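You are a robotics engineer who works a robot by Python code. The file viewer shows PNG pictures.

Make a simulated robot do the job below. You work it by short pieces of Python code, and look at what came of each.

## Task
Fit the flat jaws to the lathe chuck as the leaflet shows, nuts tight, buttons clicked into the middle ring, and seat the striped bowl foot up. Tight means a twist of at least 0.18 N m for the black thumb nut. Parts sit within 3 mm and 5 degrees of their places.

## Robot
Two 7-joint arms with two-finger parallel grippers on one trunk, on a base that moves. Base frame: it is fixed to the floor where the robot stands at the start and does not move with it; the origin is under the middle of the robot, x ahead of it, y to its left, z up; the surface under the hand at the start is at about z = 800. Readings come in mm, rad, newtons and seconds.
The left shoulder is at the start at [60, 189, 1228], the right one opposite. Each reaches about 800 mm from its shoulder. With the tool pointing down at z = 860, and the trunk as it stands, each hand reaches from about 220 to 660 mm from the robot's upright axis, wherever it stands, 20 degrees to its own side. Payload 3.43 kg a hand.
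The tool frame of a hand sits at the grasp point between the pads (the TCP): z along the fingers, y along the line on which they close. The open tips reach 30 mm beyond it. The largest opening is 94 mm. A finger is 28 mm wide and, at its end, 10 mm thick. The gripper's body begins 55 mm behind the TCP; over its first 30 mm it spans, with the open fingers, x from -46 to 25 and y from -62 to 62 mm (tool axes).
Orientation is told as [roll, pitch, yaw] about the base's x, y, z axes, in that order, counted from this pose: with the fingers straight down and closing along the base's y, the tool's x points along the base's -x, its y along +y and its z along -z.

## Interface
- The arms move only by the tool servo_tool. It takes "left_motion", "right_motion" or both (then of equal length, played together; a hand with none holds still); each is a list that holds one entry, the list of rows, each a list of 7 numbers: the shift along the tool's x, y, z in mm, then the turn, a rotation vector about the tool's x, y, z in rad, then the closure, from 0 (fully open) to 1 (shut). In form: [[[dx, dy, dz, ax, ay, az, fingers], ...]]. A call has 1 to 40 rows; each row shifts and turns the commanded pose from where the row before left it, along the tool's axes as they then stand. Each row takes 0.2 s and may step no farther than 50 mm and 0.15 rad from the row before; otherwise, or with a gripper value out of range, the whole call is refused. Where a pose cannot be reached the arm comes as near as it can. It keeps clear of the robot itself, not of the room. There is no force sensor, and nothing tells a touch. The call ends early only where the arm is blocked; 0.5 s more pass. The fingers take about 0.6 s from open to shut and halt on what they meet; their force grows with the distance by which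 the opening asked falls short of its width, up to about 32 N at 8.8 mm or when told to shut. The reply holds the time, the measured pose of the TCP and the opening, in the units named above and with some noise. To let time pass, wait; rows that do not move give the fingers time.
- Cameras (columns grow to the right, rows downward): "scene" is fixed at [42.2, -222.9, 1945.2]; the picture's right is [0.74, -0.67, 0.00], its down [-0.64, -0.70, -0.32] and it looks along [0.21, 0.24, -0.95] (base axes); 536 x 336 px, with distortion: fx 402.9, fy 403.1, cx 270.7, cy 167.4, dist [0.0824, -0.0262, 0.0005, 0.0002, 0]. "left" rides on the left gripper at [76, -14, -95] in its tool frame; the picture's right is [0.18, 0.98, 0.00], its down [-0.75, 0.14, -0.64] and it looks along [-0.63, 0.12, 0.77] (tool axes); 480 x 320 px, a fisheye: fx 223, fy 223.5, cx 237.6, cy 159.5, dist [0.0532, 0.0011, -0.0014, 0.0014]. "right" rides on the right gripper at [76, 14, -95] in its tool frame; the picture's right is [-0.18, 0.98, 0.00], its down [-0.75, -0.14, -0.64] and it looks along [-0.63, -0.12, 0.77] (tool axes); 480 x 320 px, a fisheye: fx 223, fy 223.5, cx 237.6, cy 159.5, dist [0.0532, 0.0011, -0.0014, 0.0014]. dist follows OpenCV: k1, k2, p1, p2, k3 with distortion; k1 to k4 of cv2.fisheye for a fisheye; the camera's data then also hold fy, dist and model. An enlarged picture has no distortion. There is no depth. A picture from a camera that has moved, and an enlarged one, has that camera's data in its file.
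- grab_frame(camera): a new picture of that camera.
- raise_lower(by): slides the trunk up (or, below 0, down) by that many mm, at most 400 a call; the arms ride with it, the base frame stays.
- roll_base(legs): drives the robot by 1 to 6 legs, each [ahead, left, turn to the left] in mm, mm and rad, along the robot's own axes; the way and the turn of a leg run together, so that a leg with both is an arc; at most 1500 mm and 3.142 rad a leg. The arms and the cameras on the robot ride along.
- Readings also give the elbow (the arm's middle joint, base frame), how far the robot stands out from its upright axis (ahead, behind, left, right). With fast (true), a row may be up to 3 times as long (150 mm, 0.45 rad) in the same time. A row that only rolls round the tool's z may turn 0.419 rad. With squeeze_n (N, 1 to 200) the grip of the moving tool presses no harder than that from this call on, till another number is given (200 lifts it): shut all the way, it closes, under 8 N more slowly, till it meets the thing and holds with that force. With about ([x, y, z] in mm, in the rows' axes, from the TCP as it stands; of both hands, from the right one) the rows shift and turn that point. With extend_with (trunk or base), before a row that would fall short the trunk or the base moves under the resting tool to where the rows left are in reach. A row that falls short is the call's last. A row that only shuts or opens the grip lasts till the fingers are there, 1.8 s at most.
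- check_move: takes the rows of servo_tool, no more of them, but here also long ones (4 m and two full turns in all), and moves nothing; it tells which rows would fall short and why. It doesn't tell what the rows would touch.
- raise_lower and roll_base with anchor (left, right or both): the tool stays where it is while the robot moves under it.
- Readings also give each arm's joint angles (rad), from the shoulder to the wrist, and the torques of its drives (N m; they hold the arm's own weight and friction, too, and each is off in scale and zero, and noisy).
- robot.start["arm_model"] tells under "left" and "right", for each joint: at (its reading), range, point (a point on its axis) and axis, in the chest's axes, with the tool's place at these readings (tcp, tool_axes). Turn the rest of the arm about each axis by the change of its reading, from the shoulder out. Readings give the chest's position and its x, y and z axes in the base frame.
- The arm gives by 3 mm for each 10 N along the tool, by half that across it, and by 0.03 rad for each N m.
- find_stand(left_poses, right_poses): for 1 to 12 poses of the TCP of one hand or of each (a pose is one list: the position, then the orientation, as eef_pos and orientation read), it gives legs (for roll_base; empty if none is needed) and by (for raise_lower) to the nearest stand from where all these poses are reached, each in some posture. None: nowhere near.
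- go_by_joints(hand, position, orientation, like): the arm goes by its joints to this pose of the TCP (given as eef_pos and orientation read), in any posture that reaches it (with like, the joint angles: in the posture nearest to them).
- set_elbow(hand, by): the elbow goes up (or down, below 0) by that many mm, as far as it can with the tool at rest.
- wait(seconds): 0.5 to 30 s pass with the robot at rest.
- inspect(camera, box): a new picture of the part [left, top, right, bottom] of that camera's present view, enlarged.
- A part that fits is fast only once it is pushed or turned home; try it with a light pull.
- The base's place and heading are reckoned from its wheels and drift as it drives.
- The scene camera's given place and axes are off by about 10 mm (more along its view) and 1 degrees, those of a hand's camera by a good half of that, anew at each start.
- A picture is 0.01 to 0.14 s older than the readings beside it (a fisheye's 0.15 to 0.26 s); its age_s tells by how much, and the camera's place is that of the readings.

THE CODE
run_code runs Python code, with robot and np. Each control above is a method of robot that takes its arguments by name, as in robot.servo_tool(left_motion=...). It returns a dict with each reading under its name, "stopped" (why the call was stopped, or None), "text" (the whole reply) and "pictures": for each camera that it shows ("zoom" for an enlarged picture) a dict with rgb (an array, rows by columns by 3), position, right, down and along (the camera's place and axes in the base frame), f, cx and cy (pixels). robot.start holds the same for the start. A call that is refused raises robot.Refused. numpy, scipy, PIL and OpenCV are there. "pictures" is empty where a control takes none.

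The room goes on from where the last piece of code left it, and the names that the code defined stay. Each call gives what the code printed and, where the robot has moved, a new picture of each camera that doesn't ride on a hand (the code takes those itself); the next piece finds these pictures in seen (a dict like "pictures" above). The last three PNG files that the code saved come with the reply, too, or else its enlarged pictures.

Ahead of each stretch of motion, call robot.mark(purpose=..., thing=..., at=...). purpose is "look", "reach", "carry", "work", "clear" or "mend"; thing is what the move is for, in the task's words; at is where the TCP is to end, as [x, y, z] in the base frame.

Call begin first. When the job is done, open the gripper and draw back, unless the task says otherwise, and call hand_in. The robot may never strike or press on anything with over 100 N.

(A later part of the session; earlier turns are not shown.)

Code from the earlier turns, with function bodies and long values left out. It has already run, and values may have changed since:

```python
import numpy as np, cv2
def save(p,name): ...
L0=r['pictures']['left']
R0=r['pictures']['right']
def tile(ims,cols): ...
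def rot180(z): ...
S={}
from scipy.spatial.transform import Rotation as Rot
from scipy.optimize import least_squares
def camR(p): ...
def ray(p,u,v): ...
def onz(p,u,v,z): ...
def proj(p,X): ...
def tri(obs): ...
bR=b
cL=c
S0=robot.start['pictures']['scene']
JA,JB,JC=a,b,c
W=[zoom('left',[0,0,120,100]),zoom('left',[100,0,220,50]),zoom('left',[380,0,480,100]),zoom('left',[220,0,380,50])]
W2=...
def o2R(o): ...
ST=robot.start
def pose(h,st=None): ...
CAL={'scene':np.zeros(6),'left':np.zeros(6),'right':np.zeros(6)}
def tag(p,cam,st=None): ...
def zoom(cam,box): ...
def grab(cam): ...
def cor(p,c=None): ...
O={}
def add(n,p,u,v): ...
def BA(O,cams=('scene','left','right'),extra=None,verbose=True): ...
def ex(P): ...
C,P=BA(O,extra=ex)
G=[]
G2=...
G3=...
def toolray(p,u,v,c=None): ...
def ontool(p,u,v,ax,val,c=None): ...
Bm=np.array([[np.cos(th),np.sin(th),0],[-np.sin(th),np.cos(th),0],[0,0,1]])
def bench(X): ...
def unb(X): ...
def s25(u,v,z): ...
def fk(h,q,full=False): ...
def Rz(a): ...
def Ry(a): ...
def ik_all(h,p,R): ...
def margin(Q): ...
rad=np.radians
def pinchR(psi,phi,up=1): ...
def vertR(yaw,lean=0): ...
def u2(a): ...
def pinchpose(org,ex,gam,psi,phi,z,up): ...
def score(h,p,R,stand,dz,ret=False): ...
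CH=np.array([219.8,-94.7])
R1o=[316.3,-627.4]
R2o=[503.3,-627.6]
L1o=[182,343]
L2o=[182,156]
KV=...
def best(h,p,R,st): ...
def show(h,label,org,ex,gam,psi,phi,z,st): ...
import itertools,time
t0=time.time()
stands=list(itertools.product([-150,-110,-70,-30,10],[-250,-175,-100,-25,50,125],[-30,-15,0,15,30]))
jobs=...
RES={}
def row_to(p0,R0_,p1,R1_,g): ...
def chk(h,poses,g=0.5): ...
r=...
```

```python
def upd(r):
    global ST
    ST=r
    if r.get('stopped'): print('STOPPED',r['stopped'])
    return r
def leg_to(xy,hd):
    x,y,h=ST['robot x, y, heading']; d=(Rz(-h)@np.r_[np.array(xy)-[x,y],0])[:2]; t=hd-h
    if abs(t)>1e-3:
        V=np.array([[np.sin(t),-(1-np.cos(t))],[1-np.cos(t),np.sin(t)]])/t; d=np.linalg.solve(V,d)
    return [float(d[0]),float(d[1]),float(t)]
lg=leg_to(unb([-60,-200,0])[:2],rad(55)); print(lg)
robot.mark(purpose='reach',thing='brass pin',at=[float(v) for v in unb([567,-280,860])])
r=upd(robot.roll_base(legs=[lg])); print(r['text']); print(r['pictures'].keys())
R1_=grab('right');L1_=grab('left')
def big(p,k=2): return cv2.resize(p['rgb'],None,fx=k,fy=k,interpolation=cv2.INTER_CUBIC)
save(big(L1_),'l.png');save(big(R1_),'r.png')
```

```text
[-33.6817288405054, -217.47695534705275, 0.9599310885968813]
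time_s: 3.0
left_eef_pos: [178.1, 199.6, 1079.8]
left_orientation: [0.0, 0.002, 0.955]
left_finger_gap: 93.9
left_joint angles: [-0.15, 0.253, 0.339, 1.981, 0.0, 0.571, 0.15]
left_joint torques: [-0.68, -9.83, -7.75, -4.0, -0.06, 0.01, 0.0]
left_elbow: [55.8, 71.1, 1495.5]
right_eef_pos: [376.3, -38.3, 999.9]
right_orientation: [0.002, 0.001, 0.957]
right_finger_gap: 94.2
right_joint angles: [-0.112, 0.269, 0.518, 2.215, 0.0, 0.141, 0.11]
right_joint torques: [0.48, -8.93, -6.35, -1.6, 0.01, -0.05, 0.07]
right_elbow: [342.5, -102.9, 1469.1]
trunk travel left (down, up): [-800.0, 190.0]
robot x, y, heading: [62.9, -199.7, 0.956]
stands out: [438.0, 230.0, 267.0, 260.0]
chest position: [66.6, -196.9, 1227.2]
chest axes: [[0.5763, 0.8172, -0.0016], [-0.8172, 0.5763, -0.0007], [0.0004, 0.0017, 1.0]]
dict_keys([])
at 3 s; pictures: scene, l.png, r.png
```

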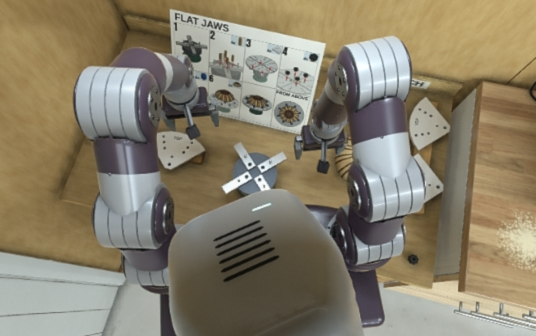

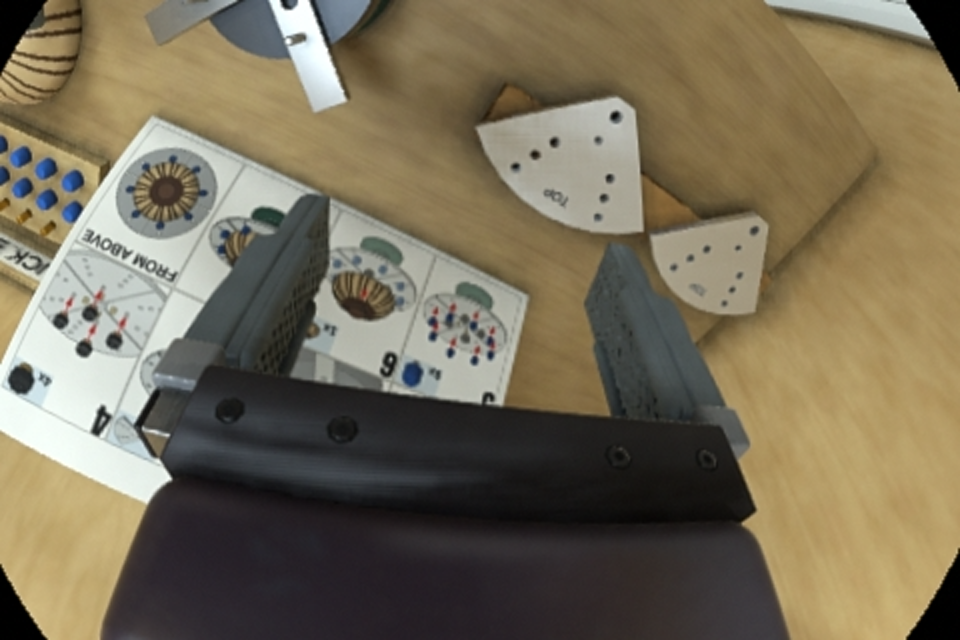

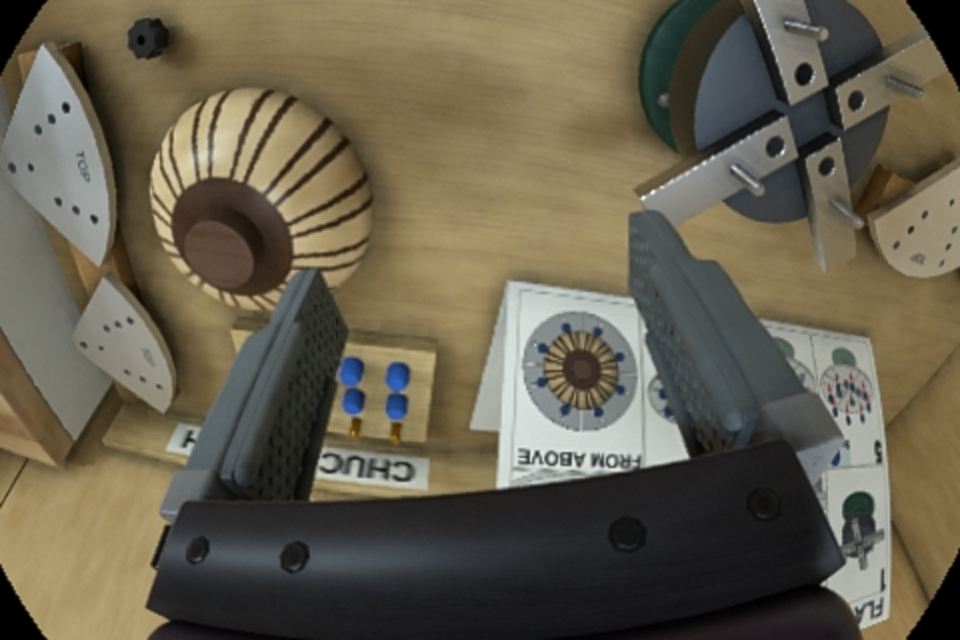

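```python
EP=1; E={0:np.zeros(3),1:np.zeros(3)}; CW=np.array([220.,-95,0])
_tag=tag
def tag(p,cam,st=None):
    p['cam']=cam; p['ep']=EP
    if cam!='scene': p['tp'],p['tR']=pose(cam,st); p['t']=(st or ST)['time_s']
    return p
for p in list(S.values())+JA+[S0]+bR+JB+W2+[R0]+cL+JC+W+[L0]+G+G2+G3: p['ep']=0
R1_['ep']=L1_['ep']=1
def Emat(e): 
    M=Rz(e[2]); return M@Bm, CW-M@CW+np.r_[e[:2],0]
def toW(p,R=None,ep=None):
    M,t=Emat(E[EP if ep is None else ep]); return (M@p+t) if R is None else (M@p+t,M@R)
def fromW(p,R=None):
    M,t=Emat(E[EP]); return M.T@(np.array(p,float)-t) if R is None else (M.T@(np.array(p,float)-t),M.T@R)
def wc(p,c=None,e=None):
    q=cor(p,c); M,t=Emat(np.zeros(3) if p['cam']=='scene' else (E[p['ep']] if e is None else e))
    q['position']=M@q['position']+t
    for k in('right','down','along'): q[k]=M@q[k]
    return q
BASEPIC={}
def basepic(cam):
    if cam=='scene': return S0
    k=(cam,ST['time_s'])
    if k not in BASEPIC: BASEPIC[k]=grab(cam)
    return BASEPIC[k]
def zat(cam,X,half,minpx=20):
    "enlarged picture round world point(s) X, half = mm"
    b=wc(basepic(cam)); X=np.atleast_2d(np.array(X,float))
    pts=np.concatenate([X+half*d for d in np.r_[np.eye(3),-np.eye(3)]]); uv=proj(b,pts)
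    lo,hi=uv.min(0),uv.max(0); c=(lo+hi)/2; s=np.maximum((hi-lo)/2,minpx/2)
    Wd,Hd=(536,336) if cam=='scene' else (480,320)
    lo=np.clip(c-s,0,[Wd-12,Hd-12]); hi=np.clip(c+s,[12,12],[Wd,Hd])
    return zoom(cam,[*lo,*hi])
from scipy.ndimage import map_coordinates, gaussian_filter
def samp(p,uv,sig=0.7):
    k=('g',sig)
    if k not in p: p[k]=[gaussian_filter(p['rgb'][...,c].astype(float),sig) for c in range(3)]
    return np.stack([map_coordinates(g,[uv[...,1],uv[...,0]],order=1,cval=np.nan) for g in p[k]],-1)
def fitc(p,X,r,w=1.5,n=72,ang=None,fixr=False,iters=2,N=(0,0,1),pol=0):
    "fit a circle lying in the plane through X; returns centre, radius, rms, inlier share"
    q=wc(p); X=np.array(X,float); N=np.array(N,float); e1=np.array([1.,0,0]); e1-=N*(e1@N); e1/=np.linalg.norm(e1); e2=np.cross(N,e1)
    a=np.linspace(0,2*np.pi,n,endpoint=False) if ang is None else np.radians(np.linspace(*ang,n))
    D2=np.stack([np.cos(a),np.sin(a)],1); D=D2@np.array([e1,e2]); r0=r
    for it in range(iters):
        rr=r+np.linspace(-w,w,61); pts=X+rr[None,:,None]*D[:,None,:]
        v=samp(p,proj(q,pts.reshape(-1,3)).reshape(n,61,2)); dv=np.gradient(v,axis=1)
        g=np.linalg.norm(dv,axis=2) if pol==0 else np.maximum(0,pol*dv.sum(2)); g=np.nan_to_num(g)
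        k=g[:,1:-1].argmax(1)+1; i=np.arange(n); y0,y1,y2=g[i,k-1],g[i,k],g[i,k+1]
        off=np.clip(0.5*(y0-y2)/np.minimum(y0-2*y1+y2,-1e-9),-1,1); re=rr[k]+off*(rr[1]-rr[0]); wt=np.sqrt(np.minimum(y1/(np.percentile(y1,60)+1e-9),1))
        Pp=re[:,None]*D2
        s=least_squares(lambda x:wt*(np.linalg.norm(Pp-x[:2],axis=1)-(r0 if fixr else x[2])),[0,0,r],loss='cauchy',f_scale=0.12)
        X=X+s.x[0]*e1+s.x[1]*e2; r=r0 if fixr else s.x[2]; w=max(w*0.5,0.6)
    inl=np.abs(s.fun)<0.2
    return X,r,np.sqrt((s.fun[inl]**2).mean()),inl.mean()
def circ(X,r,n=48,N=(0,0,1)):
    N=np.array(N,float); e1=np.array([1.,0,0]); e1-=N*(e1@N); e1/=np.linalg.norm(e1); e2=np.cross(N,e1)
    a=np.linspace(0,2*np.pi,n+1); return np.array(X)+r*(np.cos(a)[:,None]*e1+np.sin(a)[:,None]*e2)
def draw(p,polys=(),pts=(),k=1,col=(255,0,0)):
    im=np.ascontiguousarray(cv2.resize(p['rgb'],None,fx=k,fy=k,interpolation=cv2.INTER_CUBIC)); q=wc(p)
    for pl in polys:
        uv=(proj(q,pl)+.5)*k-.5
        if np.abs(uv).max()<1e4: cv2.polylines(im,[np.round(uv*16).astype(np.int32)],False,col,1,cv2.LINE_AA,4)
    for X in pts:
        uv=(proj(q,X)[0]+.5)*k-.5
        if np.abs(uv).max()<1e4: cv2.circle(im,tuple(np.round(uv*16).astype(int).tolist()),24,(0,255,0),-1,cv2.LINE_AA,4)
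    return im
PW={n:bench(P[n]) for n in P}
save(tile([zoom('scene',[240,25,325,95]),zoom('scene',[215,140,300,205]),zoom('scene',[150,122,215,175]),zoom('scene',[165,5,250,75])],2),'a.png')
E1={}
E1['rch']=zat('right',[220,-95,905],50);E1['rjaw']=zat('right',[316,-560,838],70);E1['rjaw2']=zat('right',[503,-560,838],70);E1['rrack']=zat('right',[530,-300,840],55)
E1['lch']=zat('left',[220,-95,905],55);E1['ljaw']=zat('left',[255,156,838],75);E1['ljaw2']=zat('left',[255,343,838],75);E1['lrack']=zat('left',[530,-330,840],70)
E1['rL2']=zat('right',[255,156,838],75);E1['sch']=zat('scene',[220,-95,905],55);E1['sL2']=zat('scene',[255,156,838],75)
save(tile([draw(E1[k],pts=list(PW.values())) for k in('rch','rjaw','rjaw2','rrack')],2),'b.png')
save(tile([draw(E1[k],pts=list(PW.values())) for k in('lch','ljaw','ljaw2','lrack')],2),'c.png')
```

```text
at 3 s; pictures: a.png, b.png, c.png
```

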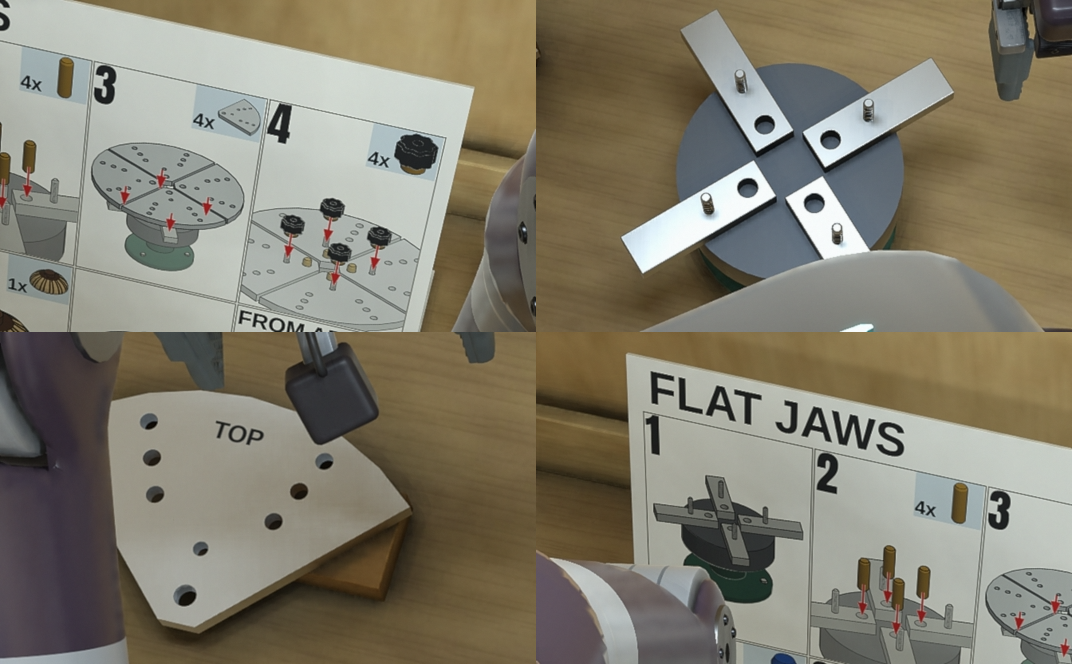

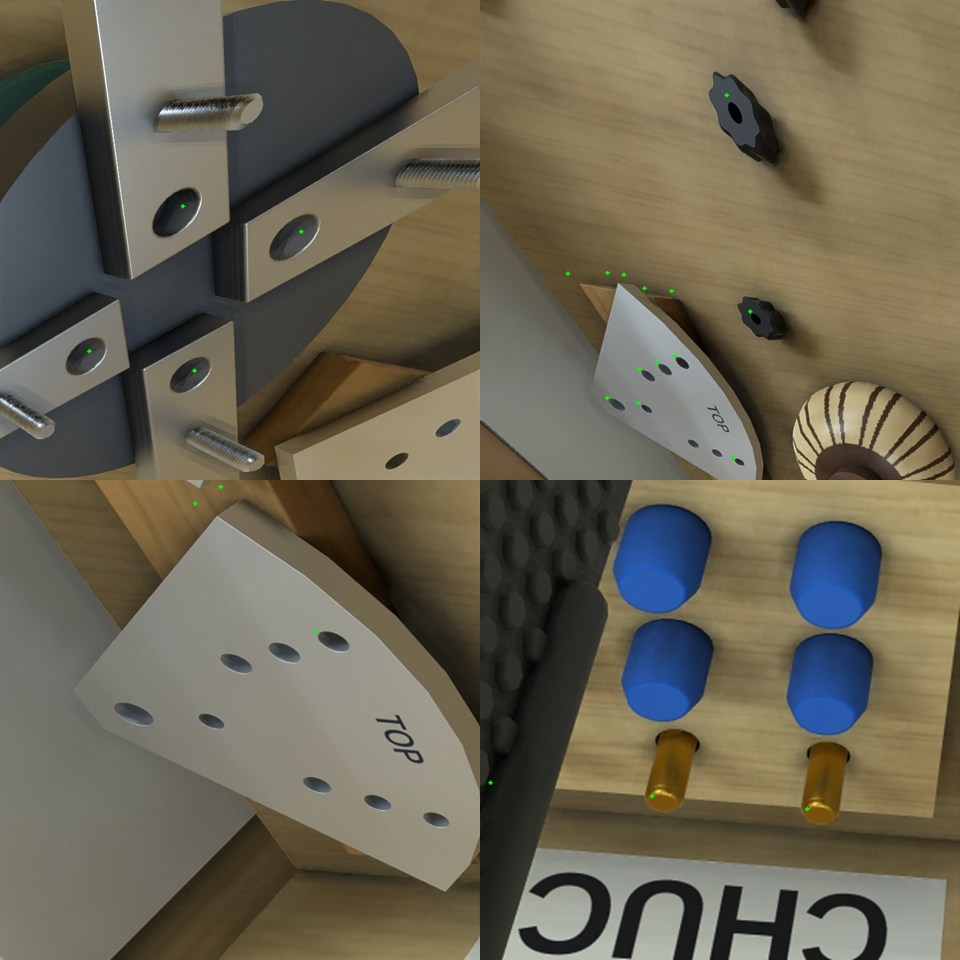

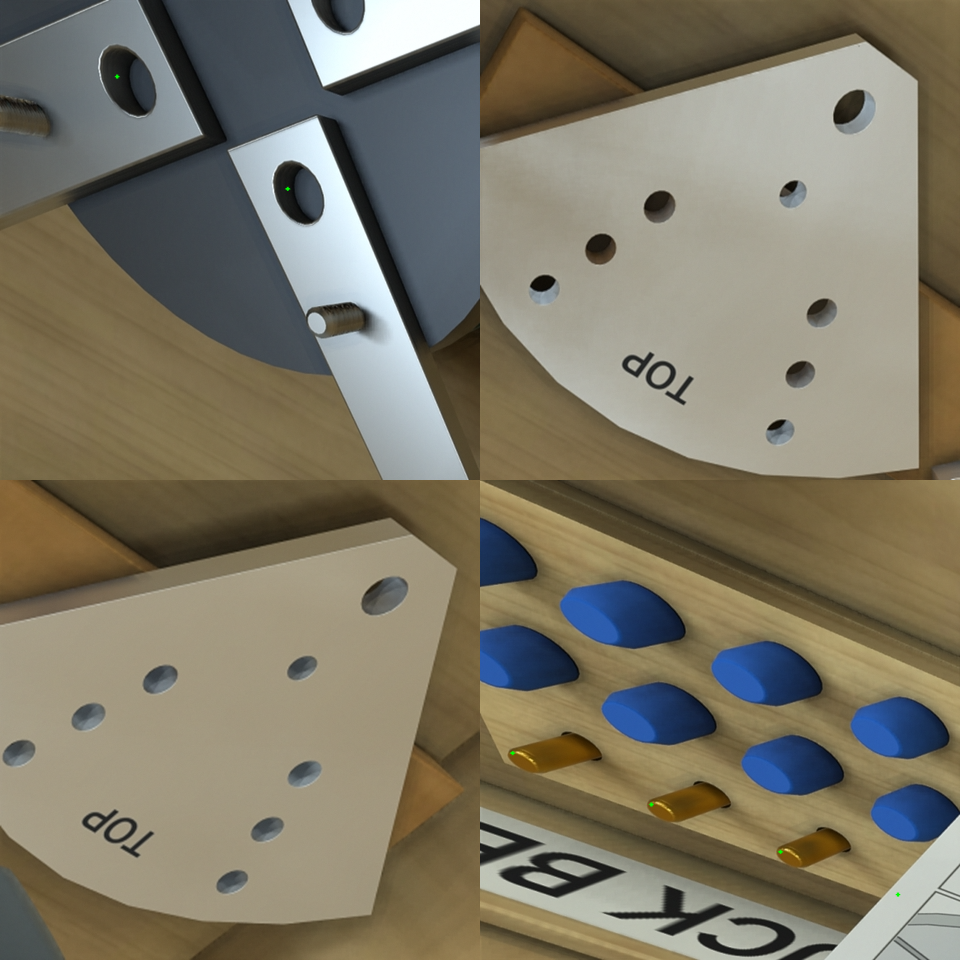

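```python
def addc(n,p,u,v,z,r,w=1.5,show=False,**kw):
    X=onz(wc(p),u,v,z); X,rr,rms,inl=fitc(p,X,r,w,**kw); uv=proj(wc(p),X)[0]
    if show: print(n,X,'r %.2f rms %.2f inl %.2f'%(rr,rms,inl),uv-[u,v])
    O[n]=[o for o in O.get(n,[]) if o[0] is not p]
    if inl>0.45: add(n,p,*uv)
    return X,rr
for n,uv in dict(hB=(177,213),hC=(294,237),hA=(86,356),hD=(190,374)).items(): addc(n,E1['rch'],*uv,905,5.3,show=True)
for n,uv in dict(hA=(127,80),hD=(298,192)).items(): addc(n,E1['lch'],*uv,905,5.3,show=True)
for n in('hA','hB','hC','hD'):
    for p,u,v in list(O[n]):
        if p['ep']==0: addc(n,p,u,v,905,5.3,show=True)
for n,uv,r_ in [('L2pin',(854,111),5),('L2stud',(793,194),3.4),('L2h3',(660,206),4),('L2h2',(600,249),4),('L2h1',(544,290),4),('L2h6',(822,313),4),('L2h5',(800,374),4),('L2h4',(780,432),4)]:
    X,_=addc(n,E1['ljaw'],uv[0]-480,uv[1],838,r_,show=True)
    addc(n,E1['sL2'],*proj(wc(E1['sL2']),X+[-2,-2,0]*np.zeros(3))[0],838,r_,w=2.8,show=True,iters=3)
for n,uv,r_ in [('L1pin',(384,596),5),('L1stud',(302,668),3.4),('L1h3',(160,679),4),('L1h2',(88,716),4),('L1h1',(19,753),4),('L1h6',(304,773),4),('L1h5',(267,829),4),('L1h4',(232,882),4)]:
    addc(n,E1['ljaw2'],uv[0],uv[1]-480,838,r_,show=True)
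for n,uv,r_ in [('L1pin',(297,593),5),('L1stud',(316,542),3.4),('L1h6',(269,483),4),('L1h5',(266,443),4)]: addc(n,JA[2],uv[0],uv[1]-332,838,r_,show=True)
for n,uv in [('L2h1',(105,629)),('L2h2',(120,576)),('L2h3',(136,517)),('L2h4',(266,525))]: addc(n,G[2],uv[0],uv[1]-480,838,4,show=True)
for n,uv,s_,r_ in [('R2pin',(133,714),(371,197),5),('R2stud',(211,721),(328,188),3.4),('R2h1',(333,641),(216,238),4),('R2h2',(284,653),(250,233),4),('R2h3',(236,663),(283,228),4),('R2h4',(436,820),(235,96),4),('R2h6',(317,785),(295,132),4)]:
    addc(n,E1['rjaw2'],uv[0],uv[1]-480,838,r_,show=True); addc(n,JA[0],*s_,838,r_)
for n,uv in [('R1pin',(616,404)),('R1stud',(647,409)),('R1h1',(682,363)),('R1h2',(665,370)),('R1h3',(648,376)),('R1h4',(739,462))]: add(n,E1['rjaw'],uv[0]-480,uv[1])
add('nut3',E1['rjaw'],756-480,319);add('nut2',E1['rjaw'],735-480,113)
add('pin0',E1['rrack'],820-480,813-480);add('pin1',E1['rrack'],663-480,800-480)
add('pin1',E1['lrack'],790-480,857-480);add('pin2',E1['lrack'],662-480,811-480);add('pin3',E1['lrack'],523-480,761-480)
for n,a_,b_ in [('tB',(252,107),None),('tA',(44,429),None),('tD',(254,463),(317,323))]:
    add(n,E1['rch'],*a_)
    if b_: add(n,E1['lch'],*b_)
add('tB',W2[1],712-480,274);add('tA',W[0],435,252);add('tB',W[0],337,50)
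```

```text
hB [ 203.48 -113.32  905.  ] r 5.23 rms 0.08 inl 0.93 [-1.58 -0.34]
hC [203.38 -77.6  905.  ] r 5.21 rms 0.08 inl 0.93 [-1.14  0.46]
hA [ 239.34 -113.23  905.  ] r 5.29 rms 0.09 inl 0.90 [-1.18  0.24]
hD [239.2  -77.41 905.  ] r 5.23 rms 0.08 inl 0.88 [-0.78  0.68]
hA [ 237.28 -110.53  905.  ] r 5.53 rms 0.08 inl 1.00 [0.88 0.74]
hD [237.3  -74.36 905.  ] r 5.58 rms 0.08 inl 0.96 [0.4 0.9]
hA [ 237.93 -112.58  905.  ] r 5.29 rms 0.11 inl 0.68 [-0.31  0.04]
hA [ 237.27 -113.29  905.  ] r 5.24 rms 0.10 inl 0.79 [-0.64 -0.12]
hA [ 237.92 -112.95  905.  ] r 5.36 rms 0.09 inl 0.78 [-0.14  0.42]
hB [ 201.94 -112.52  905.  ] r 5.36 rms 0.11 inl 0.69 [-0.4   0.45]
hB [ 201.39 -113.07  905.  ] r 5.26 rms 0.10 inl 0.78 [-1.9  -0.11]
hB [ 201.89 -112.84  905.  ] r 5.28 rms 0.09 inl 0.78 [-0.05  0.43]
hC [201.98 -76.45 905.  ] r 5.30 rms 0.11 inl 0.65 [-0.38  0.11]
hC [201.41 -77.28 905.  ] r 5.23 rms 0.11 inl 0.78 [-2.5   0.89]
hC [202.2  -76.82 905.  ] r 5.33 rms 0.09 inl 0.89 [0.29 1.44]
hD [238.07 -76.46 905.  ] r 5.27 rms 0.11 inl 0.65 [-0.82 -0.23]
hD [237.45 -77.39 905.  ] r 5.19 rms 0.10 inl 0.79 [-1.67  0.73]
L2pin [205.59 159.01 838.  ] r 5.27 rms 0.08 inl 0.97 [-0.2   0.74]
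L2pin [206.57 157.5  838.  ] r 5.18 rms 0.10 inl 0.92 [ 4.26 -1.39]
L2stud [228.95 159.06 838.  ] r 3.53 rms 0.08 inl 0.96 [-0.24 -0.15]
L2stud [230.1  157.33 838.  ] r 3.48 rms 0.10 inl 0.88 [ 4.88 -1.65]
L2h3 [249.59 130.39 838.  ] r 4.18 rms 0.05 inl 1.00 [-0.84  0.52]
L2h3 [250.71 128.41 838.  ] r 4.11 rms 0.10 inl 0.88 [ 5.4  -1.44]
L2h2 [266.73 123.34 838.  ] r 4.17 rms 0.06 inl 1.00 [ 0.26 -0.13]
L2h2 [267.91 121.16 838.  ] r 4.12 rms 0.09 inl 0.86 [ 5.87 -1.48]
L2h1 [283.92 116.3  838.  ] r 4.24 rms 0.08 inl 0.96 [-0.25 -0.31]
L2h1 [285.1  113.96 838.  ] r 4.11 rms 0.10 inl 0.79 [ 6.24 -1.36]
L2h6 [249.53 187.68 838.  ] r 4.15 rms 0.06 inl 1.00 [-0.59 -0.38]
L2h6 [250.96 186.09 838.  ] r 4.14 rms 0.08 inl 0.85 [ 4.75 -2.32]
L2h5 [266.63 194.8  838.  ] r 4.17 rms 0.08 inl 1.00 [-0.09  0.16]
L2h5 [268.14 193.15 838.  ] r 4.12 rms 0.09 inl 0.93 [ 4.91 -2.43]
L2h4 [283.79 201.82 838.  ] r 4.15 rms 0.10 inl 0.90 [-0.62 -0.17]
L2h4 [285.4  200.14 838.  ] r 4.11 rms 0.09 inl 0.86 [ 5.04 -2.63]
L1pin [205.5  343.85 838.  ] r 5.23 rms 0.09 inl 0.99 [ 0.07 -0.45]
L1stud [228.88 343.88 838.  ] r 3.48 rms 0.08 inl 0.97 [-0.28 -0.41]
L1h3 [249.53 315.33 838.  ] r 4.17 rms 0.09 inl 0.96 [-0.26  0.03]
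L1h2 [266.65 308.28 838.  ] r 4.16 rms 0.09 inl 0.96 [-0.19  0.53]
L1h1 [283.8  301.22 838.  ] r 4.15 rms 0.07 inl 0.96 [-0.67 -0.2 ]
L1h6 [249.47 372.54 838.  ] r 4.09 rms 0.08 inl 0.89 [0.08 0.4 ]
L1h5 [266.59 379.67 838.  ] r 4.15 rms 0.09 inl 0.89 [-0.18 -0.01]
L1h4 [283.69 386.79 838.  ] r 4.15 rms 0.09 inl 0.79 [-0.38 -0.47]
L1pin [207.29 343.55 838.  ] r 5.11 rms 0.09 inl 0.89 [-0.9 -0.1]
L1stud [230.82 343.3  838.  ] r 3.50 rms 0.09 inl 0.56 [0.18 0.  ]
L1h6 [251.61 372.12 838.  ] r 4.09 rms 0.09 inl 0.79 [-0.35 -0.17]
L1h5 [268.8  379.12 838.  ] r 4.08 rms 0.10 inl 0.65 [ 1.29 -0.09]
L2h1 [286.43 112.44 838.  ] r 4.11 rms 0.10 inl 0.71 [-0.02  0.49]
L2h2 [269.36 119.55 838.  ] r 4.10 rms 0.09 inl 0.75 [-0.66  1.03]
L2h3 [252.35 126.7  838.  ] r 4.12 rms 0.09 inl 0.76 [-0.19  0.21]
L2h4 [286.85 197.86 838.  ] r 4.13 rms 0.10 inl 0.75 [-0.39 -0.07]
R2pin [ 507.08 -597.91  838.  ] r 5.12 rms 0.11 inl 0.72 [ 0.4  -0.51]
R2stud [ 506.94 -574.43  838.  ] r 3.39 rms 0.10 inl 0.72 [ 0.04 -0.29]
R2h1 [ 463.52 -519.6   838.  ] r 4.08 rms 0.09 inl 0.83 [0.03 0.02]
R2h2 [ 470.66 -536.65  838.  ] r 4.06 rms 0.09 inl 0.75 [ 0.1  -1.02]
R2h3 [ 477.91 -553.79  838.  ] r 4.04 rms 0.10 inl 0.78 [-0.11  0.  ]
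R2h4 [ 549.65 -519.41  838.  ] r 4.02 rms 0.10 inl 0.76 [-0.2  -0.73]
R2h6 [ 535.62 -553.72  838.  ] r 4.07 rms 0.09 inl 0.58 [-0.31 -0.7 ]
at 3 s; pictures: none, as the robot has not moved
```

```python
from scipy.sparse import lil_matrix
O.pop('tD');O.pop('tB');O.pop('tA')
add('tB',E1['rch'],252,107);add('tB',W2[1],712-480,274);add('tA',E1['rch'],44,429);add('tA',W[0],435,252);add('tB',W[0],337,50);add('tD',E1['rch'],254,463);add('tD',E1['lch'],317,323)
DP={}
def wc(p,c=None,e=None,dp=None):
    q=cor(p,c)
    if p['cam']!='scene':
        dp=DP.get((p['cam'],p['t'])) if dp is None else dp
        if dp is not None:
            D=Rot.from_rotvec(dp[3:]).as_matrix(); q['position']=p['tp']+dp[:3]+D@(q['position']-p['tp'])
            for k in('right','down','along'): q[k]=D@q[k]
    M,t=Emat(np.zeros(3) if p['cam']=='scene' else (E[p['ep']] if e is None else e))
    q['position']=M@q['position']+t
    for k in('right','down','along'): q[k]=M@q[k]
    return q
FING=[('right',G2[0],(357,53),-1,1),('right',G2[0],(401,135),-1,-1),('right',G2[1],(528-480,79),1,1),('right',G2[1],(525-480,152),1,-1),
      ('left',G2[2],(398,561-480),-1,1),('left',G2[3],(612-480,531-480),1,1),('left',G2[3],(575-480,611-480),1,-1)]
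PLANES=[['hA','hB','hC','hD','sAend1','sAend2','sBend2','sDend'],['nut1','nut2','nut3','nut4'],[n for n in O if n[:2] in('R1','R2','L1','L2') and n[-1]!='b'],['pin0','pin1','pin2','pin3'],['batt_bot','tabcorner'],['tA','tB','tD']]
def BA2(verbose=1,sp=(0.25,0.0013),fing=True):
    names=[n for n in O if len(O[n])>1 or (len(O[n]) and any(n in g for g in PLANES))]; ni={n:i for i,n in enumerate(names)}
    X0=np.array([PW[n] if n in PW else (tri([(wc(p),u,v) for p,u,v in O[n]])[0] if len(O[n])>1 else onz(wc(O[n][0][0]),*O[n][0][1:],838)) for n in names])
    pics={}
    for n in names:
        for p,u,v in O[n]: pics.setdefault(id(p),[p,[],[]]); pics[id(p)][1].append(ni[n]); pics[id(p)][2].append((u,v))
    cams=['scene','left','right']; eps=sorted(e for e in E if e); ks=sorted({(p['cam'],p['t']) for p,_,_ in pics.values() if p['cam']!='scene'})
    sig=np.r_[8,8,12,[.012]*3,[4]*3,[.008]*3,[4]*3,[.008]*3,np.tile([10,10,.02],len(eps)),np.tile([sp[0]]*3+[sp[1]]*3,len(ks))]; npar=len(sig)
    ie={e:18+3*i for i,e in enumerate(eps)}; ik={k:18+3*len(eps)+6*i for i,k in enumerate(ks)}
    x0=np.r_[np.concatenate([CAL[c] for c in cams]+[E[e] for e in eps]+[DP.get(k,np.zeros(6)) for k in ks])/sig,X0.ravel()]
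    pl=[[ni[n] for n in g if n in ni] for g in PLANES]; pl=[g for g in pl if len(g)>1]
    def res(x,sparsity=False):
        y=x[:npar]*sig; X=x[npar:].reshape(-1,3); r=[x[:npar]]; dep=[[i] for i in range(npar)] if sparsity else None
        for p,idx,uv in pics.values():
            ci=6*cams.index(p['cam']); cols=list(range(ci,ci+6)); e=dp=None
            if p['cam']!='scene':
                j=ik[p['cam'],p['t']]; dp=y[j:j+6]; cols+=range(j,j+6)
                if p['ep']: j=ie[p['ep']]; e=y[j:j+3]; cols+=range(j,j+3)
            q=wc(p,y[ci:ci+6],e,dp); d=(proj(q,X[idx])-uv)/p.get('sig',0.8); d=d/np.sqrt(1+(d**2).sum(1,keepdims=True)/9)**0.8
            r.append(d.ravel())
            if sparsity:
                for i in idx: dep+=[cols+[npar+3*i,npar+3*i+1,npar+3*i+2]]*2
        for g in pl:
            r.append((X[g,2]-X[g,2].mean())/0.2)
            if sparsity: dep+=[[npar+3*i+2 for i in g]]*len(g)
        if fing:
            for cam,p,uv,sy,sx in FING:
                ci=6*cams.index(cam); o,d=toolray(p,*uv,y[ci:ci+6]); t=np.array([13.*sx,47.*sy,29.])-o; r.append(np.cross(t,d)/1.5)
                if sparsity: dep+=[list(range(ci,ci+6))]*3
        r=np.concatenate(r)
        if sparsity:
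            A=np.zeros((len(r),len(x)),bool)
            for i,c in enumerate(dep): A[i,c]=True
            return A
        return r
    from scipy.optimize._numdiff import approx_derivative, group_columns
    from scipy.sparse import csr_matrix
    A=csr_matrix(res(x0,True)); grp=group_columns(A)
    jac=lambda x:approx_derivative(res,x,method='2-point',abs_step=1e-5,sparsity=(A,grp)).toarray()
    s=least_squares(res,x0,jac=jac,method='trf',max_nfev=15,xtol=1e-7,ftol=1e-5)
    y=s.x[:npar]*sig; sd=np.sqrt(np.diag(np.linalg.inv(s.jac.T@s.jac)))[:npar]*sig
    for i,c in enumerate(cams): CAL[c]=y[6*i:6*i+6]
    for e in eps: E[e]=y[ie[e]:ie[e]+3]
    for k in ks: DP[k]=y[ik[k]:ik[k]+6]
    PW.update(dict(zip(names,s.x[npar:].reshape(-1,3))))
    if verbose:
        for i,c in enumerate(cams): print(c,CAL[c][:3],np.degrees(CAL[c][3:]),'+-',sd[6*i:6*i+3],np.degrees(sd[6*i+3:6*i+6]))
        print({e:np.r_[E[e][:2],np.degrees(E[e][2])] for e in eps},'cost',round(2*s.cost,1),len(s.fun)-len(s.x))
        for n in names:
            er=[np.linalg.norm(proj(wc(p),PW[n])[0]-[u,v]) for p,u,v in O[n]]
            if verbose>1 or max(er)>3: print(n,PW[n],np.round(er,1))
    return s
s=BA2(2); print(DP)
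```

```text
scene [ 0.91  2.25 18.66] [-0.82  0.23  0.55] +- [2.34 2.62 3.46] [0.11 0.1  0.18]
left [ 0.57  0.36 -6.85] [-0.23  0.14 -0.33] +- [1.04 0.88 1.29] [0.06 0.09 0.18]
right [-2.06 -3.12 10.43] [-0.56  0.13  0.24] +- [1.01 0.87 1.35] [0.08 0.07 0.18]
{1: array([-1.4 , -0.67, -0.46])} cost 108.0 212
nut1 [  89.29 -393.61  818.74] [0.3 0.1]
nut2 [ 141.59 -431.07  818.74] [0.3 0.2 0.2]
nut3 [ 237.06 -463.89  818.73] [0.6 0.3 0.2 0.3]
nut4 [ 101.33 -572.77  818.77] [0.3 0.2]
R1pin [ 319.96 -612.44  827.75] [0.4 0.3 0.7 0.4]
R1stud [ 320.35 -588.32  827.72] [0.2 0.1 0.4 0.4]
R1c1 [ 229.97 -544.86  827.69] [2.2 0.2 0.4]
R1c2 [ 410.71 -544.58  827.73] [0.8 0.3 0.1]
R1c1b [ 229.71 -544.99  817.83] [0.2 0.2]
R2c1 [ 420.67 -544.77  827.65] [3.3 0.6 1.3]
R2c1b [ 420.68 -544.77  818.22] [0.4 0.4]
R1h1 [ 276.02 -531.87  827.7 ] [0.3 0.2 0.1 0.1]
R1h2 [ 283.33 -549.51  827.78] [0.2 0.3 0.3 0.6]
R1h3 [ 290.59 -567.22  827.7 ] [0.5 0.2 0.4 0.4]
R1h4 [ 364.45 -531.78  827.79] [0.  0.4 0.2 0.1]
R2h1 [ 466.74 -531.61  827.76] [0.2 0.3 0.3 0.3]
batt_bot [ 235.36 -537.08  796.94] [0.3 0.5]
batt_top [ 235.41 -535.33  818.2 ] [0.2 0.2]
batt_top2 [ 235.44 -584.72  817.21] [0.4 2.7]
hB [ 201.42 -111.99  898.35] [0.1 0.2 0.3 1.1]
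hA [ 238.23 -112.05  898.2 ] [0.5 0.6 0.2 0.1 0.9]
hD [238.37 -75.16 898.17] [0.2 0.6 0.2 0.3]
hC [201.49 -75.2  898.33] [0.1 0.2 0.2 1.1]
sAend1 [ 280.64 -171.33  898.32] [1.7 1.  0.7]
sAend2 [ 297.18 -154.78  898.28] [0.6 0.5 0.6]
sBend2 [ 158.72 -170.89  898.37] [0.2 1.3 0.7]
sDend [297.31 -32.81 898.26] [0.7 0.2]
tabcorner [  38.1  -634.16  796.96] [0.1 1.9]
pin0 [ 575.29 -281.98  835.6 ] [0.2 1.1 0.6]
pin1 [ 575.59 -322.01  835.44] [0.3 0.8 0.9 0.2]
pin2 [ 575.76 -362.02  835.55] [0.6 0.5 0.1]
pin3 [ 575.57 -402.17  835.65] [0.9 0.5 0.8]
bowltop [ 359.3  -395.01  868.71] [0.3 0.4]
leafbl [406.48 216.89 805.29] [0.3 1.4]
leafbr [ 399.04 -203.95  803.58] [0.3 0.7 0.4]
L2pin [206.24 164.56 827.73] [0.1 0.2]
L2stud [230.27 164.49 827.73] [0.  0.1]
L2h3 [251.42 134.87 827.71] [0.2 0.1 0.4]
L2h2 [269.02 127.53 827.72] [0.2 0.1 0.4]
L2h1 [286.64 120.22 827.71] [0.3 0.2 0.3]
L2h6 [251.52 193.89 827.73] [0.1 0.2]
L2h5 [269.1  201.14 827.73] [0.1 0.1]
L2h4 [286.71 208.32 827.75] [0.2 0.2 0.2]
L1pin [206.61 355.04 827.73] [0.1 0.1]
L1stud [230.67 354.87 827.74] [0.1 0.2]
L1h3 [251.84 325.36 827.73] [0.]
L1h2 [269.42 317.99 827.73] [0.]
L1h1 [287.02 310.62 827.73] [0.]
L1h6 [251.93 384.34 827.73] [0. 0.]
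L1h5 [269.54 391.55 827.73] [0.1 0.1]
L1h4 [287.16 398.81 827.73] [0.]
R2pin [ 510.76 -612.11  827.73] [0.  0.1]
R2stud [ 510.71 -587.95  827.74] [0.1 0.1]
R2h2 [ 473.87 -549.17  827.73] [0. 0.]
R2h3 [ 481.19 -566.76  827.74] [0.1 0.1]
R2h4 [ 554.77 -531.44  827.74] [0.1 0.1]
R2h6 [ 540.22 -566.7   827.74] [0.1 0.1]
tB [ 183.66 -128.36  921.5 ] [0.2 0.3 0.5]
tA [ 255.27 -129.32  921.44] [0.3 0.8]
tD [255.53 -58.13 921.55] [0.4 0.4]
{('left', 0.0): array([-0.15,  0.3 ,  0.13, -0.  ,  0.  , -0.  ]), ('left', 3.0): array([ 0.38, -0.06, -0.09,  0.  ,  0.  ,  0.  ]), ('right', 0.0): array([ 0.15, -0.3 , -0.5 , -0.  , -0.  , -0.  ]), ('right', 3.0): array([-0.38,  0.06,  0.45,  0.  ,  0.  ,  0.  ])}
at 3 s; pictures: none, as the robot has not moved
```

```python
zs=zoom('scene',[290,25,345,65]); zc=zoom('scene',[420,65,510,125]); zc2=zoom('scene',[410,250,500,320])
zr=zoom('right',[0,170,90,250]); zl=zoom('left',[0,150,60,220])
save(tile([zs,zc,zc2],2),'a.png'); save(tile([zr,zl,zoom('right',[70,35,195,165]),zoom('right',[400,230,470,320])],2),'b.png')
```

```text
at 3 s; pictures: a.png, b.png
```

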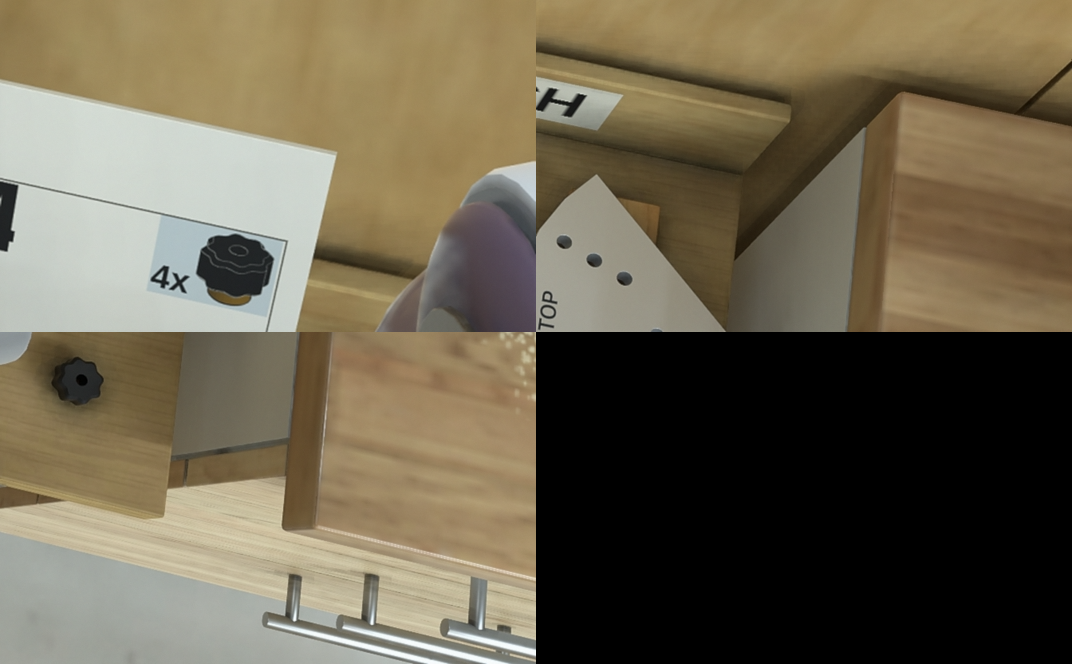

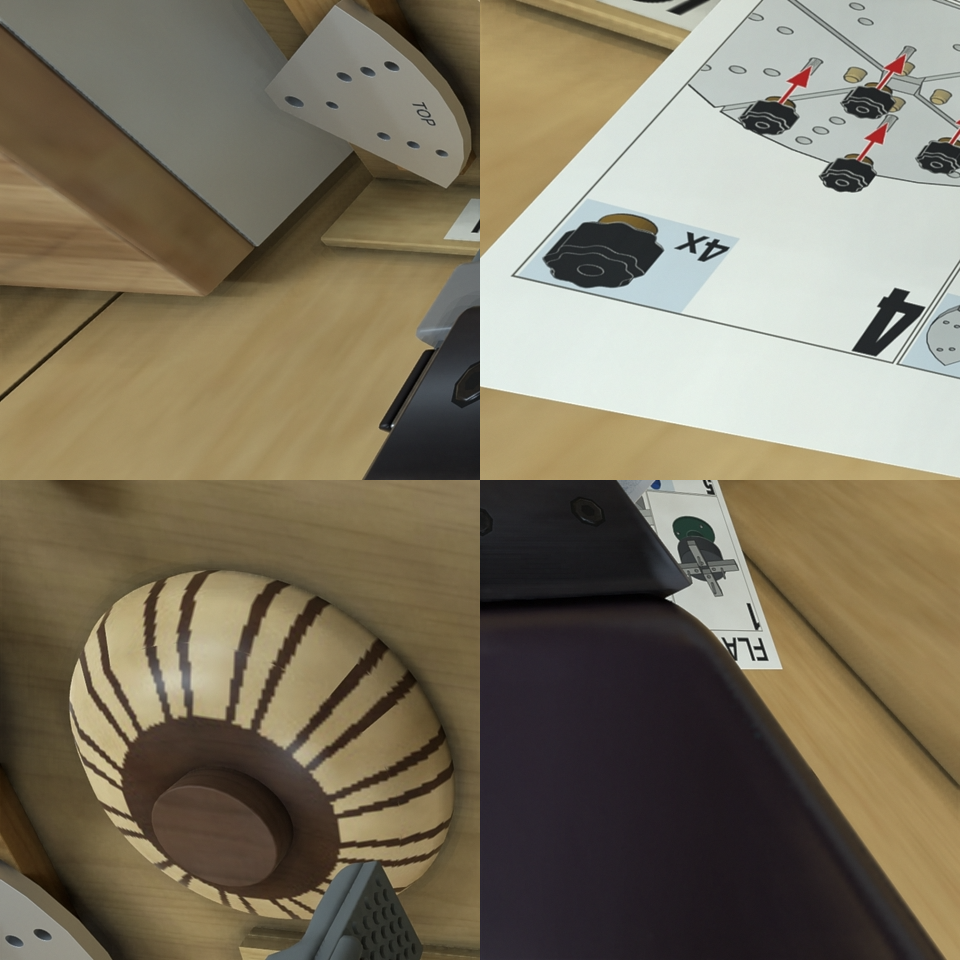

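```python
def triW(*obs): return tri([(wc(p),u,v) for p,u,v in obs])
print('leaflet TR',triW((zs,336,154),(L1_,0,376/2)))
print('leaflet 4-corner',triW((zs,287,241),(zl,512-480,276)))
print('counter',triW((zc,902-536,93),(zr,203,295)),'side top',triW((zc,866-536,128),(zr,258,246)))
print('rail top',triW((zc,790-536,118),(zr,323,237)),'rail foot',triW((zc,742-536,175),(zr,373,180)))
print('counter front',onz(wc(zc2),317,527-332,945))
print('leaflet TL',triW((S0,171,9.5),(R1_,885/2,617/2)) )
print('rack top',[onz(wc(E1['rrack']),u-480,v-480,z) for u,v in [(828,752),(677,741)] for z in(815,818,821)], triW((E1['rrack'],828-480,752-480),(E1['lrack'],826-480,841-480)))
print('button tops',triW((E1['rrack'],826-480,714-480),(E1['lrack'],897-480,819-480)),triW((E1['rrack'],833-480,605-480),(E1['lrack'],878-480,733-480)),triW((E1['rrack'],659-480,701-480),(E1['lrack'],771-480,772-480)))
print('left wall',onz(wc(L1_),876/2,160/2,797),onz(wc(L1_),700/2,343/2,797))
```

```text
leaflet TR (array([ 568.39, -213.54, 1023.53]), array([11.79, 11.79]))
leaflet 4-corner (array([ 534.79, -196.82, 1037.21]), array([0.17, 0.17]))
counter (array([ 637.6 , -673.14,  907.69]), array([0.31, 0.31])) side top (array([ 639.95, -672.93,  867.16]), array([0.62, 0.62]))
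rail top (array([ 644.19, -637.14,  854.37]), array([0.17, 0.17])) rail foot (array([ 636.79, -633.38,  801.34]), array([1.06, 1.06]))
counter front [  35.25 -657.44  945.  ]
leaflet TL (array([ 556.66,  211.44, 1061.95]), array([0.1, 0.1]))
rack top [array([ 577.03, -282.35,  815.  ]), array([ 572.95, -282.11,  818.  ]), array([ 568.87, -281.88,  821.  ]), array([ 577.8, -322.7,  815. ]), array([ 573.72, -322.02,  818.  ]), array([ 569.63, -321.33,  821.  ])] (array([ 526.88, -280.32,  858.37]), array([5.31, 5.31]))
button tops (array([ 533.86, -281.62,  834.66]), array([0.82, 0.82])) (array([ 493.68, -281.51,  835.12]), array([0.6, 0.6])) (array([ 535.15, -321.98,  834.19]), array([0.77, 0.77]))
left wall [ 49.52 451.72 797.  ] [355.94 452.78 797.  ]
at 3 s; pictures: none, as the robot has not moved
```

```python
from scipy.spatial.transform import Slerp
def boxpts(x,y,z,st=6):
    g=[np.linspace(a,b,max(2,int(np.ceil((b-a)/st))+1)) for a,b in(x,y,z)]
    Pp=np.stack(np.meshgrid(*g),-1).reshape(-1,3); m=np.zeros(len(Pp),bool)
    for i,(a,b) in enumerate((x,y,z)): m|=(Pp[:,i]==a)|(Pp[:,i]==b)
    return Pp[m]
def handpts(h,gap):
    w=gap/2; cy=14 if h=='right' else -14; F=[];Cr=[]
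    for s in(1,-1):
        yy=lambda a,b:tuple(sorted((s*a,s*b)))
        F+=[boxpts((-14,14),yy(w,w+9.8),(4,30),5),boxpts((-14,14),yy(w,w+14.5),(-38,4))]; Cr+=[boxpts((-30,16),yy(w,w+15),(-62,-38))]
    a=np.linspace(0,2*np.pi,20,endpoint=False)
    wr=np.concatenate([np.stack([r*np.cos(a),r*np.sin(a),np.full(20,z)],1) for r,z in[(42,-110),(42,-135),(42,-160),(45,-185),(48,-205),(40,-230),(20,-248)]])
    return dict(finger=np.concatenate(F),body=np.concatenate(Cr+[boxpts((-46,25),(-47,47),(-105,-53),8)]),cam=boxpts((58,104),(cy-18,cy+18),(-124,-80),8),wrist=wr)
def sdbox(X,lo,hi):
    d=np.maximum(np.array(lo)-X,X-np.array(hi)); return np.linalg.norm(np.maximum(d,0),axis=1)+np.minimum(d.max(1),0)
def sdcyl(X,c,r,z0,z1):
    d=np.stack([np.hypot(X[:,0]-c[0],X[:,1]-c[1])-r,np.maximum(z0-X[:,2],X[:,2]-z1)],1); return np.linalg.norm(np.maximum(d,0),axis=1)+np.minimum(d.max(1),0)
def sdjaw(X,org,ang,ztop):
    Y=(X-np.r_[org[:2],0])@Rz(rad(ang)); dd=np.maximum.reduce([np.hypot(Y[:,0],Y[:,1])-130,(np.abs(Y[:,1])-Y[:,0])*.7071+2,13-Y[:,0]])
    d=np.stack([dd,np.maximum(ztop-10-Y[:,2],Y[:,2]-ztop)],1); return np.linalg.norm(np.maximum(d,0),axis=1)+np.minimum(d.max(1),0)
ZT=798.;CH=np.array([219.9,-93.6])
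def sdleaf(X):
    A_=Rz(rad(-1.0)); Y=(X-[399,-204,800])@A_@Ry(rad(-59.5)); return np.minimum(sdbox(Y,[0,-6,-5],[308,424,3]),sdbox(X,[470,-205,797],[560,215,900]))
def sdbowl(X,c):
    r=np.hypot(X[:,0]-c[0],X[:,1]-c[1]); z=X[:,2]-c[2]; k=np.hypot(r/87,z/60); return np.minimum((k-1)*np.hypot(r,z)/np.maximum(k,1e-3),sdcyl(X,c,24,c[2],c[2]+72))
def sdchuck(X):
    d=np.minimum(sdcyl(X,CH,66,ZT,ZT+91),sdcyl(X,CH,70,ZT,ZT+10))
    for a in(45,135):
        d=np.minimum(d,sdbox((X-np.r_[CH,0])@Rz(rad(a)),[-100,-12,ZT+90],[100,12,ZT+100.5]))
    return d
ENV=dict(table=lambda X:sdbox(X,[38,-634,ZT-35],[660,452,ZT]),leaflet=sdleaf,rack=lambda X:sdbox(X,[470,-434,ZT],[600,-252,ZT+19]),
  rackparts=lambda X:sdbox(X,[484,-412,ZT],[581,-271,ZT+38]),bowl=lambda X:sdbowl(X,[359.3,-395,ZT]),chuck=sdchuck,
  studs=lambda X:np.min([sdcyl(X,np.r_[CH,0]+50*u2(rad(a)),3,ZT+100,ZT+124) for a in(45,135,225,315)],0),
  counter=lambda X:sdbox(X,[30,-1400,0],[680,-668,912]),rail=lambda X:sdbox(X,[637,-640,ZT],[660,452,858]),wall=lambda X:np.minimum(668-X[:,0],450-X[:,1]),
  battR=lambda X:sdbox(X,[235,-586,ZT],[596,-535,ZT+20]),battL=lambda X:sdbox(X,[232,78,ZT],[283,445,ZT+20]))
JO={'R1':([319.6,-638.4],89.6),'R2':([510.8,-638.1],90.),'L1':([180.6,355.1],-.2),'L2':([180.2,164.6],-.2)}
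for n in JO: ENV[n]=lambda X,n=n:sdjaw(X,*JO[n],ZT+30)
for n in('nut1','nut2','nut3','nut4'): ENV[n]=lambda X,c=PW[n].copy():sdcyl(X,c,14,ZT,ZT+22)
def clearance(h,poses,gaps,held=None,lim=20,skip=()):
    out={}; gaps=np.broadcast_to(gaps,(len(poses),)); cache={}
    for i,((p,R),g) in enumerate(zip(poses,gaps)):
        k=round(g/2)*2
        if k not in cache: cache[k]=dict(handpts(h,k),**({'held':held} if held is not None else {}))
        for part,pts in cache[k].items():
            X=pts@R.T+p
            for n,f in ENV.items():
                if n in skip: continue
                d=f(X).min()
                if d<lim and d<out.get((part,n),(99,))[0]: out[part,n]=(round(float(d),1),i)
    return out
def here(h): return toW(*pose(h))
def path(start,way,v=220.,w=0.62,acc=450.,vend=None):
    """way: list of (p,R,blend[,vmax]); corners are rounded; returns poses at 0.2 s and their place along the list"""
    Pp=[np.array(start[0],float)]+[np.array(x[0],float) for x in way]; Rs=[start[1]]+[x[1] for x in way]
    rot=Rot.from_matrix(Rs); n=len(way); ang=(rot[:-1].inv()*rot[1:]).magnitude()
    L=np.maximum(np.hypot(np.linalg.norm(np.diff(Pp,axis=0),axis=1),ang*120),1e-3); s=np.r_[0,np.cumsum(L)]
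    sl=Slerp(s,rot); lin=lambda t:np.stack([np.interp(t,s,np.array(Pp)[:,k]) for k in range(3)],-1)
    T=np.linspace(0,s[-1],max(60,int(s[-1]/0.7))); X=lin(T); Q=sl(T).as_quat()
    for i in range(1,n):
        b=min(way[i-1][2],L[i-1]*(1 if i==1 else .5),L[i]*(1 if i==n-1 else .5))*0.999
        if b<=0: continue
        m=np.abs(T-s[i])<b; t=((T[m]-s[i]+b)/(2*b))[:,None]
        if not m.any(): continue
        X[m]=(1-t)**2*lin(s[i]-b)+2*t*(1-t)*Pp[i]+t**2*lin(s[i]+b)
        r0=(rot[i].inv()*sl(s[i]-b)).as_rotvec(); r1=(rot[i].inv()*sl(s[i]+b)).as_rotvec(); Q[m]=(rot[i]*Rot.from_rotvec((1-t)**2*r0+t**2*r1)).as_quat()
    Q=Rot.from_quat(Q); dx=np.linalg.norm(np.diff(X,axis=0),axis=1); da=(Q[:-1].inv()*Q[1:]).magnitude(); ds=np.maximum(np.maximum(dx,da*v/w),1e-6)
    seg=np.clip(np.searchsorted(s,T,side='right')-1,0,n-1); vm=np.array([x[3] if len(x)>3 else v for x in way],float)[seg]; vm[0]=vm[-1]=3
    for i in range(1,n):
        if way[i-1][2]<=0: vm[np.abs(T-s[i]).argmin()]=15
    for i in range(1,len(T)): vm[i]=min(vm[i],np.sqrt(vm[i-1]**2+2*acc*ds[i-1]))
    for i in range(len(T)-2,-1,-1): vm[i]=min(vm[i],np.sqrt(vm[i+1]**2+2*acc*ds[i]))
    tt=np.r_[0,np.cumsum(2*ds/(vm[1:]+vm[:-1]))]; N=max(1,int(np.ceil(tt[-1]/0.2))); tk=np.linspace(0,tt[-1],N+1)[1:]; tk[-1]=tt[-1]
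    Xk=np.stack([np.interp(tk,tt,X[:,k]) for k in range(3)],1); Rk=Slerp(tt,Q)(tk).as_matrix()
    return list(zip(Xk,Rk)),np.interp(np.interp(tk,tt,T),s,np.arange(n+1))
def g_of(gap): return float(np.clip(1-gap/94.,0,1))
GAP={'left':94.,'right':94.}
def mkrows(start,poses,gaps):
    rows=[];p,R=start
    for (p1,R1),g in zip(poses,np.broadcast_to(gaps,(len(poses),))):
        rows.append(row_to(p,R,p1,R1,g_of(g))); p,R=p1,R1
    return rows
CMD={}
def start_of(h): return CMD[h] if h in CMD else here(h)
def plan(h,way,gap=None,gw=(0,1),held=None,skip=(),lim=15,check=True,**kw):
    st=start_of(h); poses,u=path(st,way,**kw); g0=GAP[h]; gap=g0 if gap is None else gap
    gaps=g0+(gap-g0)*np.clip((u-gw[0])/(gw[1]-gw[0]),0,1); rows=mkrows(st,poses,gaps)
    if check:
        print(h,len(rows),'rows; clearance',clearance(h,poses,np.maximum(gaps,ST[h+'_finger_gap'] if gap==g0 else 0),held,lim,skip))
        print(robot.check_move(**{h+'_motion':[rows[:40]]})['text'])
    return dict(h=h,rows=rows,end=poses[-1],gap=gaps[-1],poses=poses)
def run(*pl,**kw):
    n=max(len(x['rows']) for x in pl); RR={x['h']:x['rows']+[[0,0,0,0,0,0,x['rows'][-1][6]]]*(n-len(x['rows'])) for x in pl}
    for i in range(0,n,40):
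        r=upd(robot.servo_tool(**{h+'_motion':[v[i:i+40]] for h,v in RR.items()},**kw))
        if r.get('stopped') or 'short' in r['text']:
            print(r['text'])
            for x in pl: CMD.pop(x['h'],None)
            raise RuntimeError('move ended early')
    for x in pl:
        h=x['h'];CMD[h]=x['end'];GAP[h]=x['gap']; rep(h)
    return r
def rep(h):
    p,R=here(h); c=CMD.get(h,(p,R))
    print('t %.1f'%ST['time_s'],h,'at',p,'err',p-c[0],np.degrees(Rot.from_matrix(R@c[1].T).as_rotvec()),'gap',ST[h+'_finger_gap'],'q',np.array(ST[h+'_joint angles']),'tq',np.array(ST[h+'_joint torques']),'chest z',ST['chest position'][2])
def mark(purpose,thing,p): robot.mark(purpose=purpose,thing=thing,at=[round(float(v),1) for v in fromW(p)])
UP=np.array([0,0,1.])
RP=vertR(0,rad(8))
pin=PW['pin0']; tip=pin-12*UP; gp=tip-30*RP[:,2]
pr=plan('right',[(np.array([490,-290,950.]),RP,60),(gp+32*UP,RP,0)],gap=26)
print(here('left'),here('right'))
```

```text
right 10 rows; clearance {}
every row is in reach
(array([ 260.24,   60.35, 1079.8 ]), array([[-0.94, -0.33, -0.  ],
       [-0.33,  0.94, -0.  ],
       [ 0.  ,  0.  , -1.  ]])) (array([ 283.66, -248.41,  999.9 ]), array([[-0.94, -0.33, -0.  ],
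       [-0.33,  0.94,  0.  ],
       [ 0.  ,  0.  , -1.  ]]))
at 3 s; pictures: scene
```

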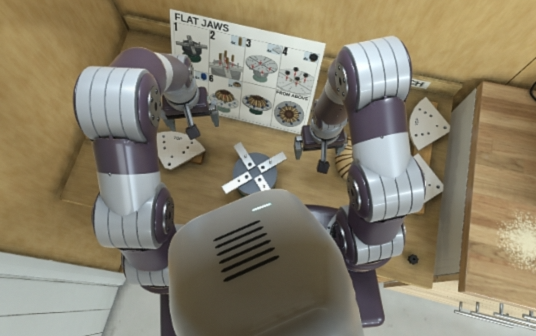

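```python
mark('reach','brass pin',gp)
run(pr)
F={}
F['p0']=zat('right',PW['pin0']-8*UP,18); F['p0w']=zat('right',[535,-322,830],55); F['tips']=zoom('right',[170,70,300,200])
b0=basepic('right')
save(tile([draw(F['p0'],[circ(PW['pin0'],4.6)]),draw(F['p0w'],pts=list(PW.values())),F['tips'],b0],2),'a.png')
```

```text
t 5.9 right at [ 571.93 -280.99  888.1 ] err [0.81 0.99 2.79] [0.06 0.32 0.19] gap 26.2 q [ 0.18  1.13  0.24  1.15 -0.04  0.48  0.19] tq [  0.42 -16.82  -9.64  -4.35   0.    -0.07   0.05] chest z 1228.2
at 6 s; pictures: scene, a.png
```

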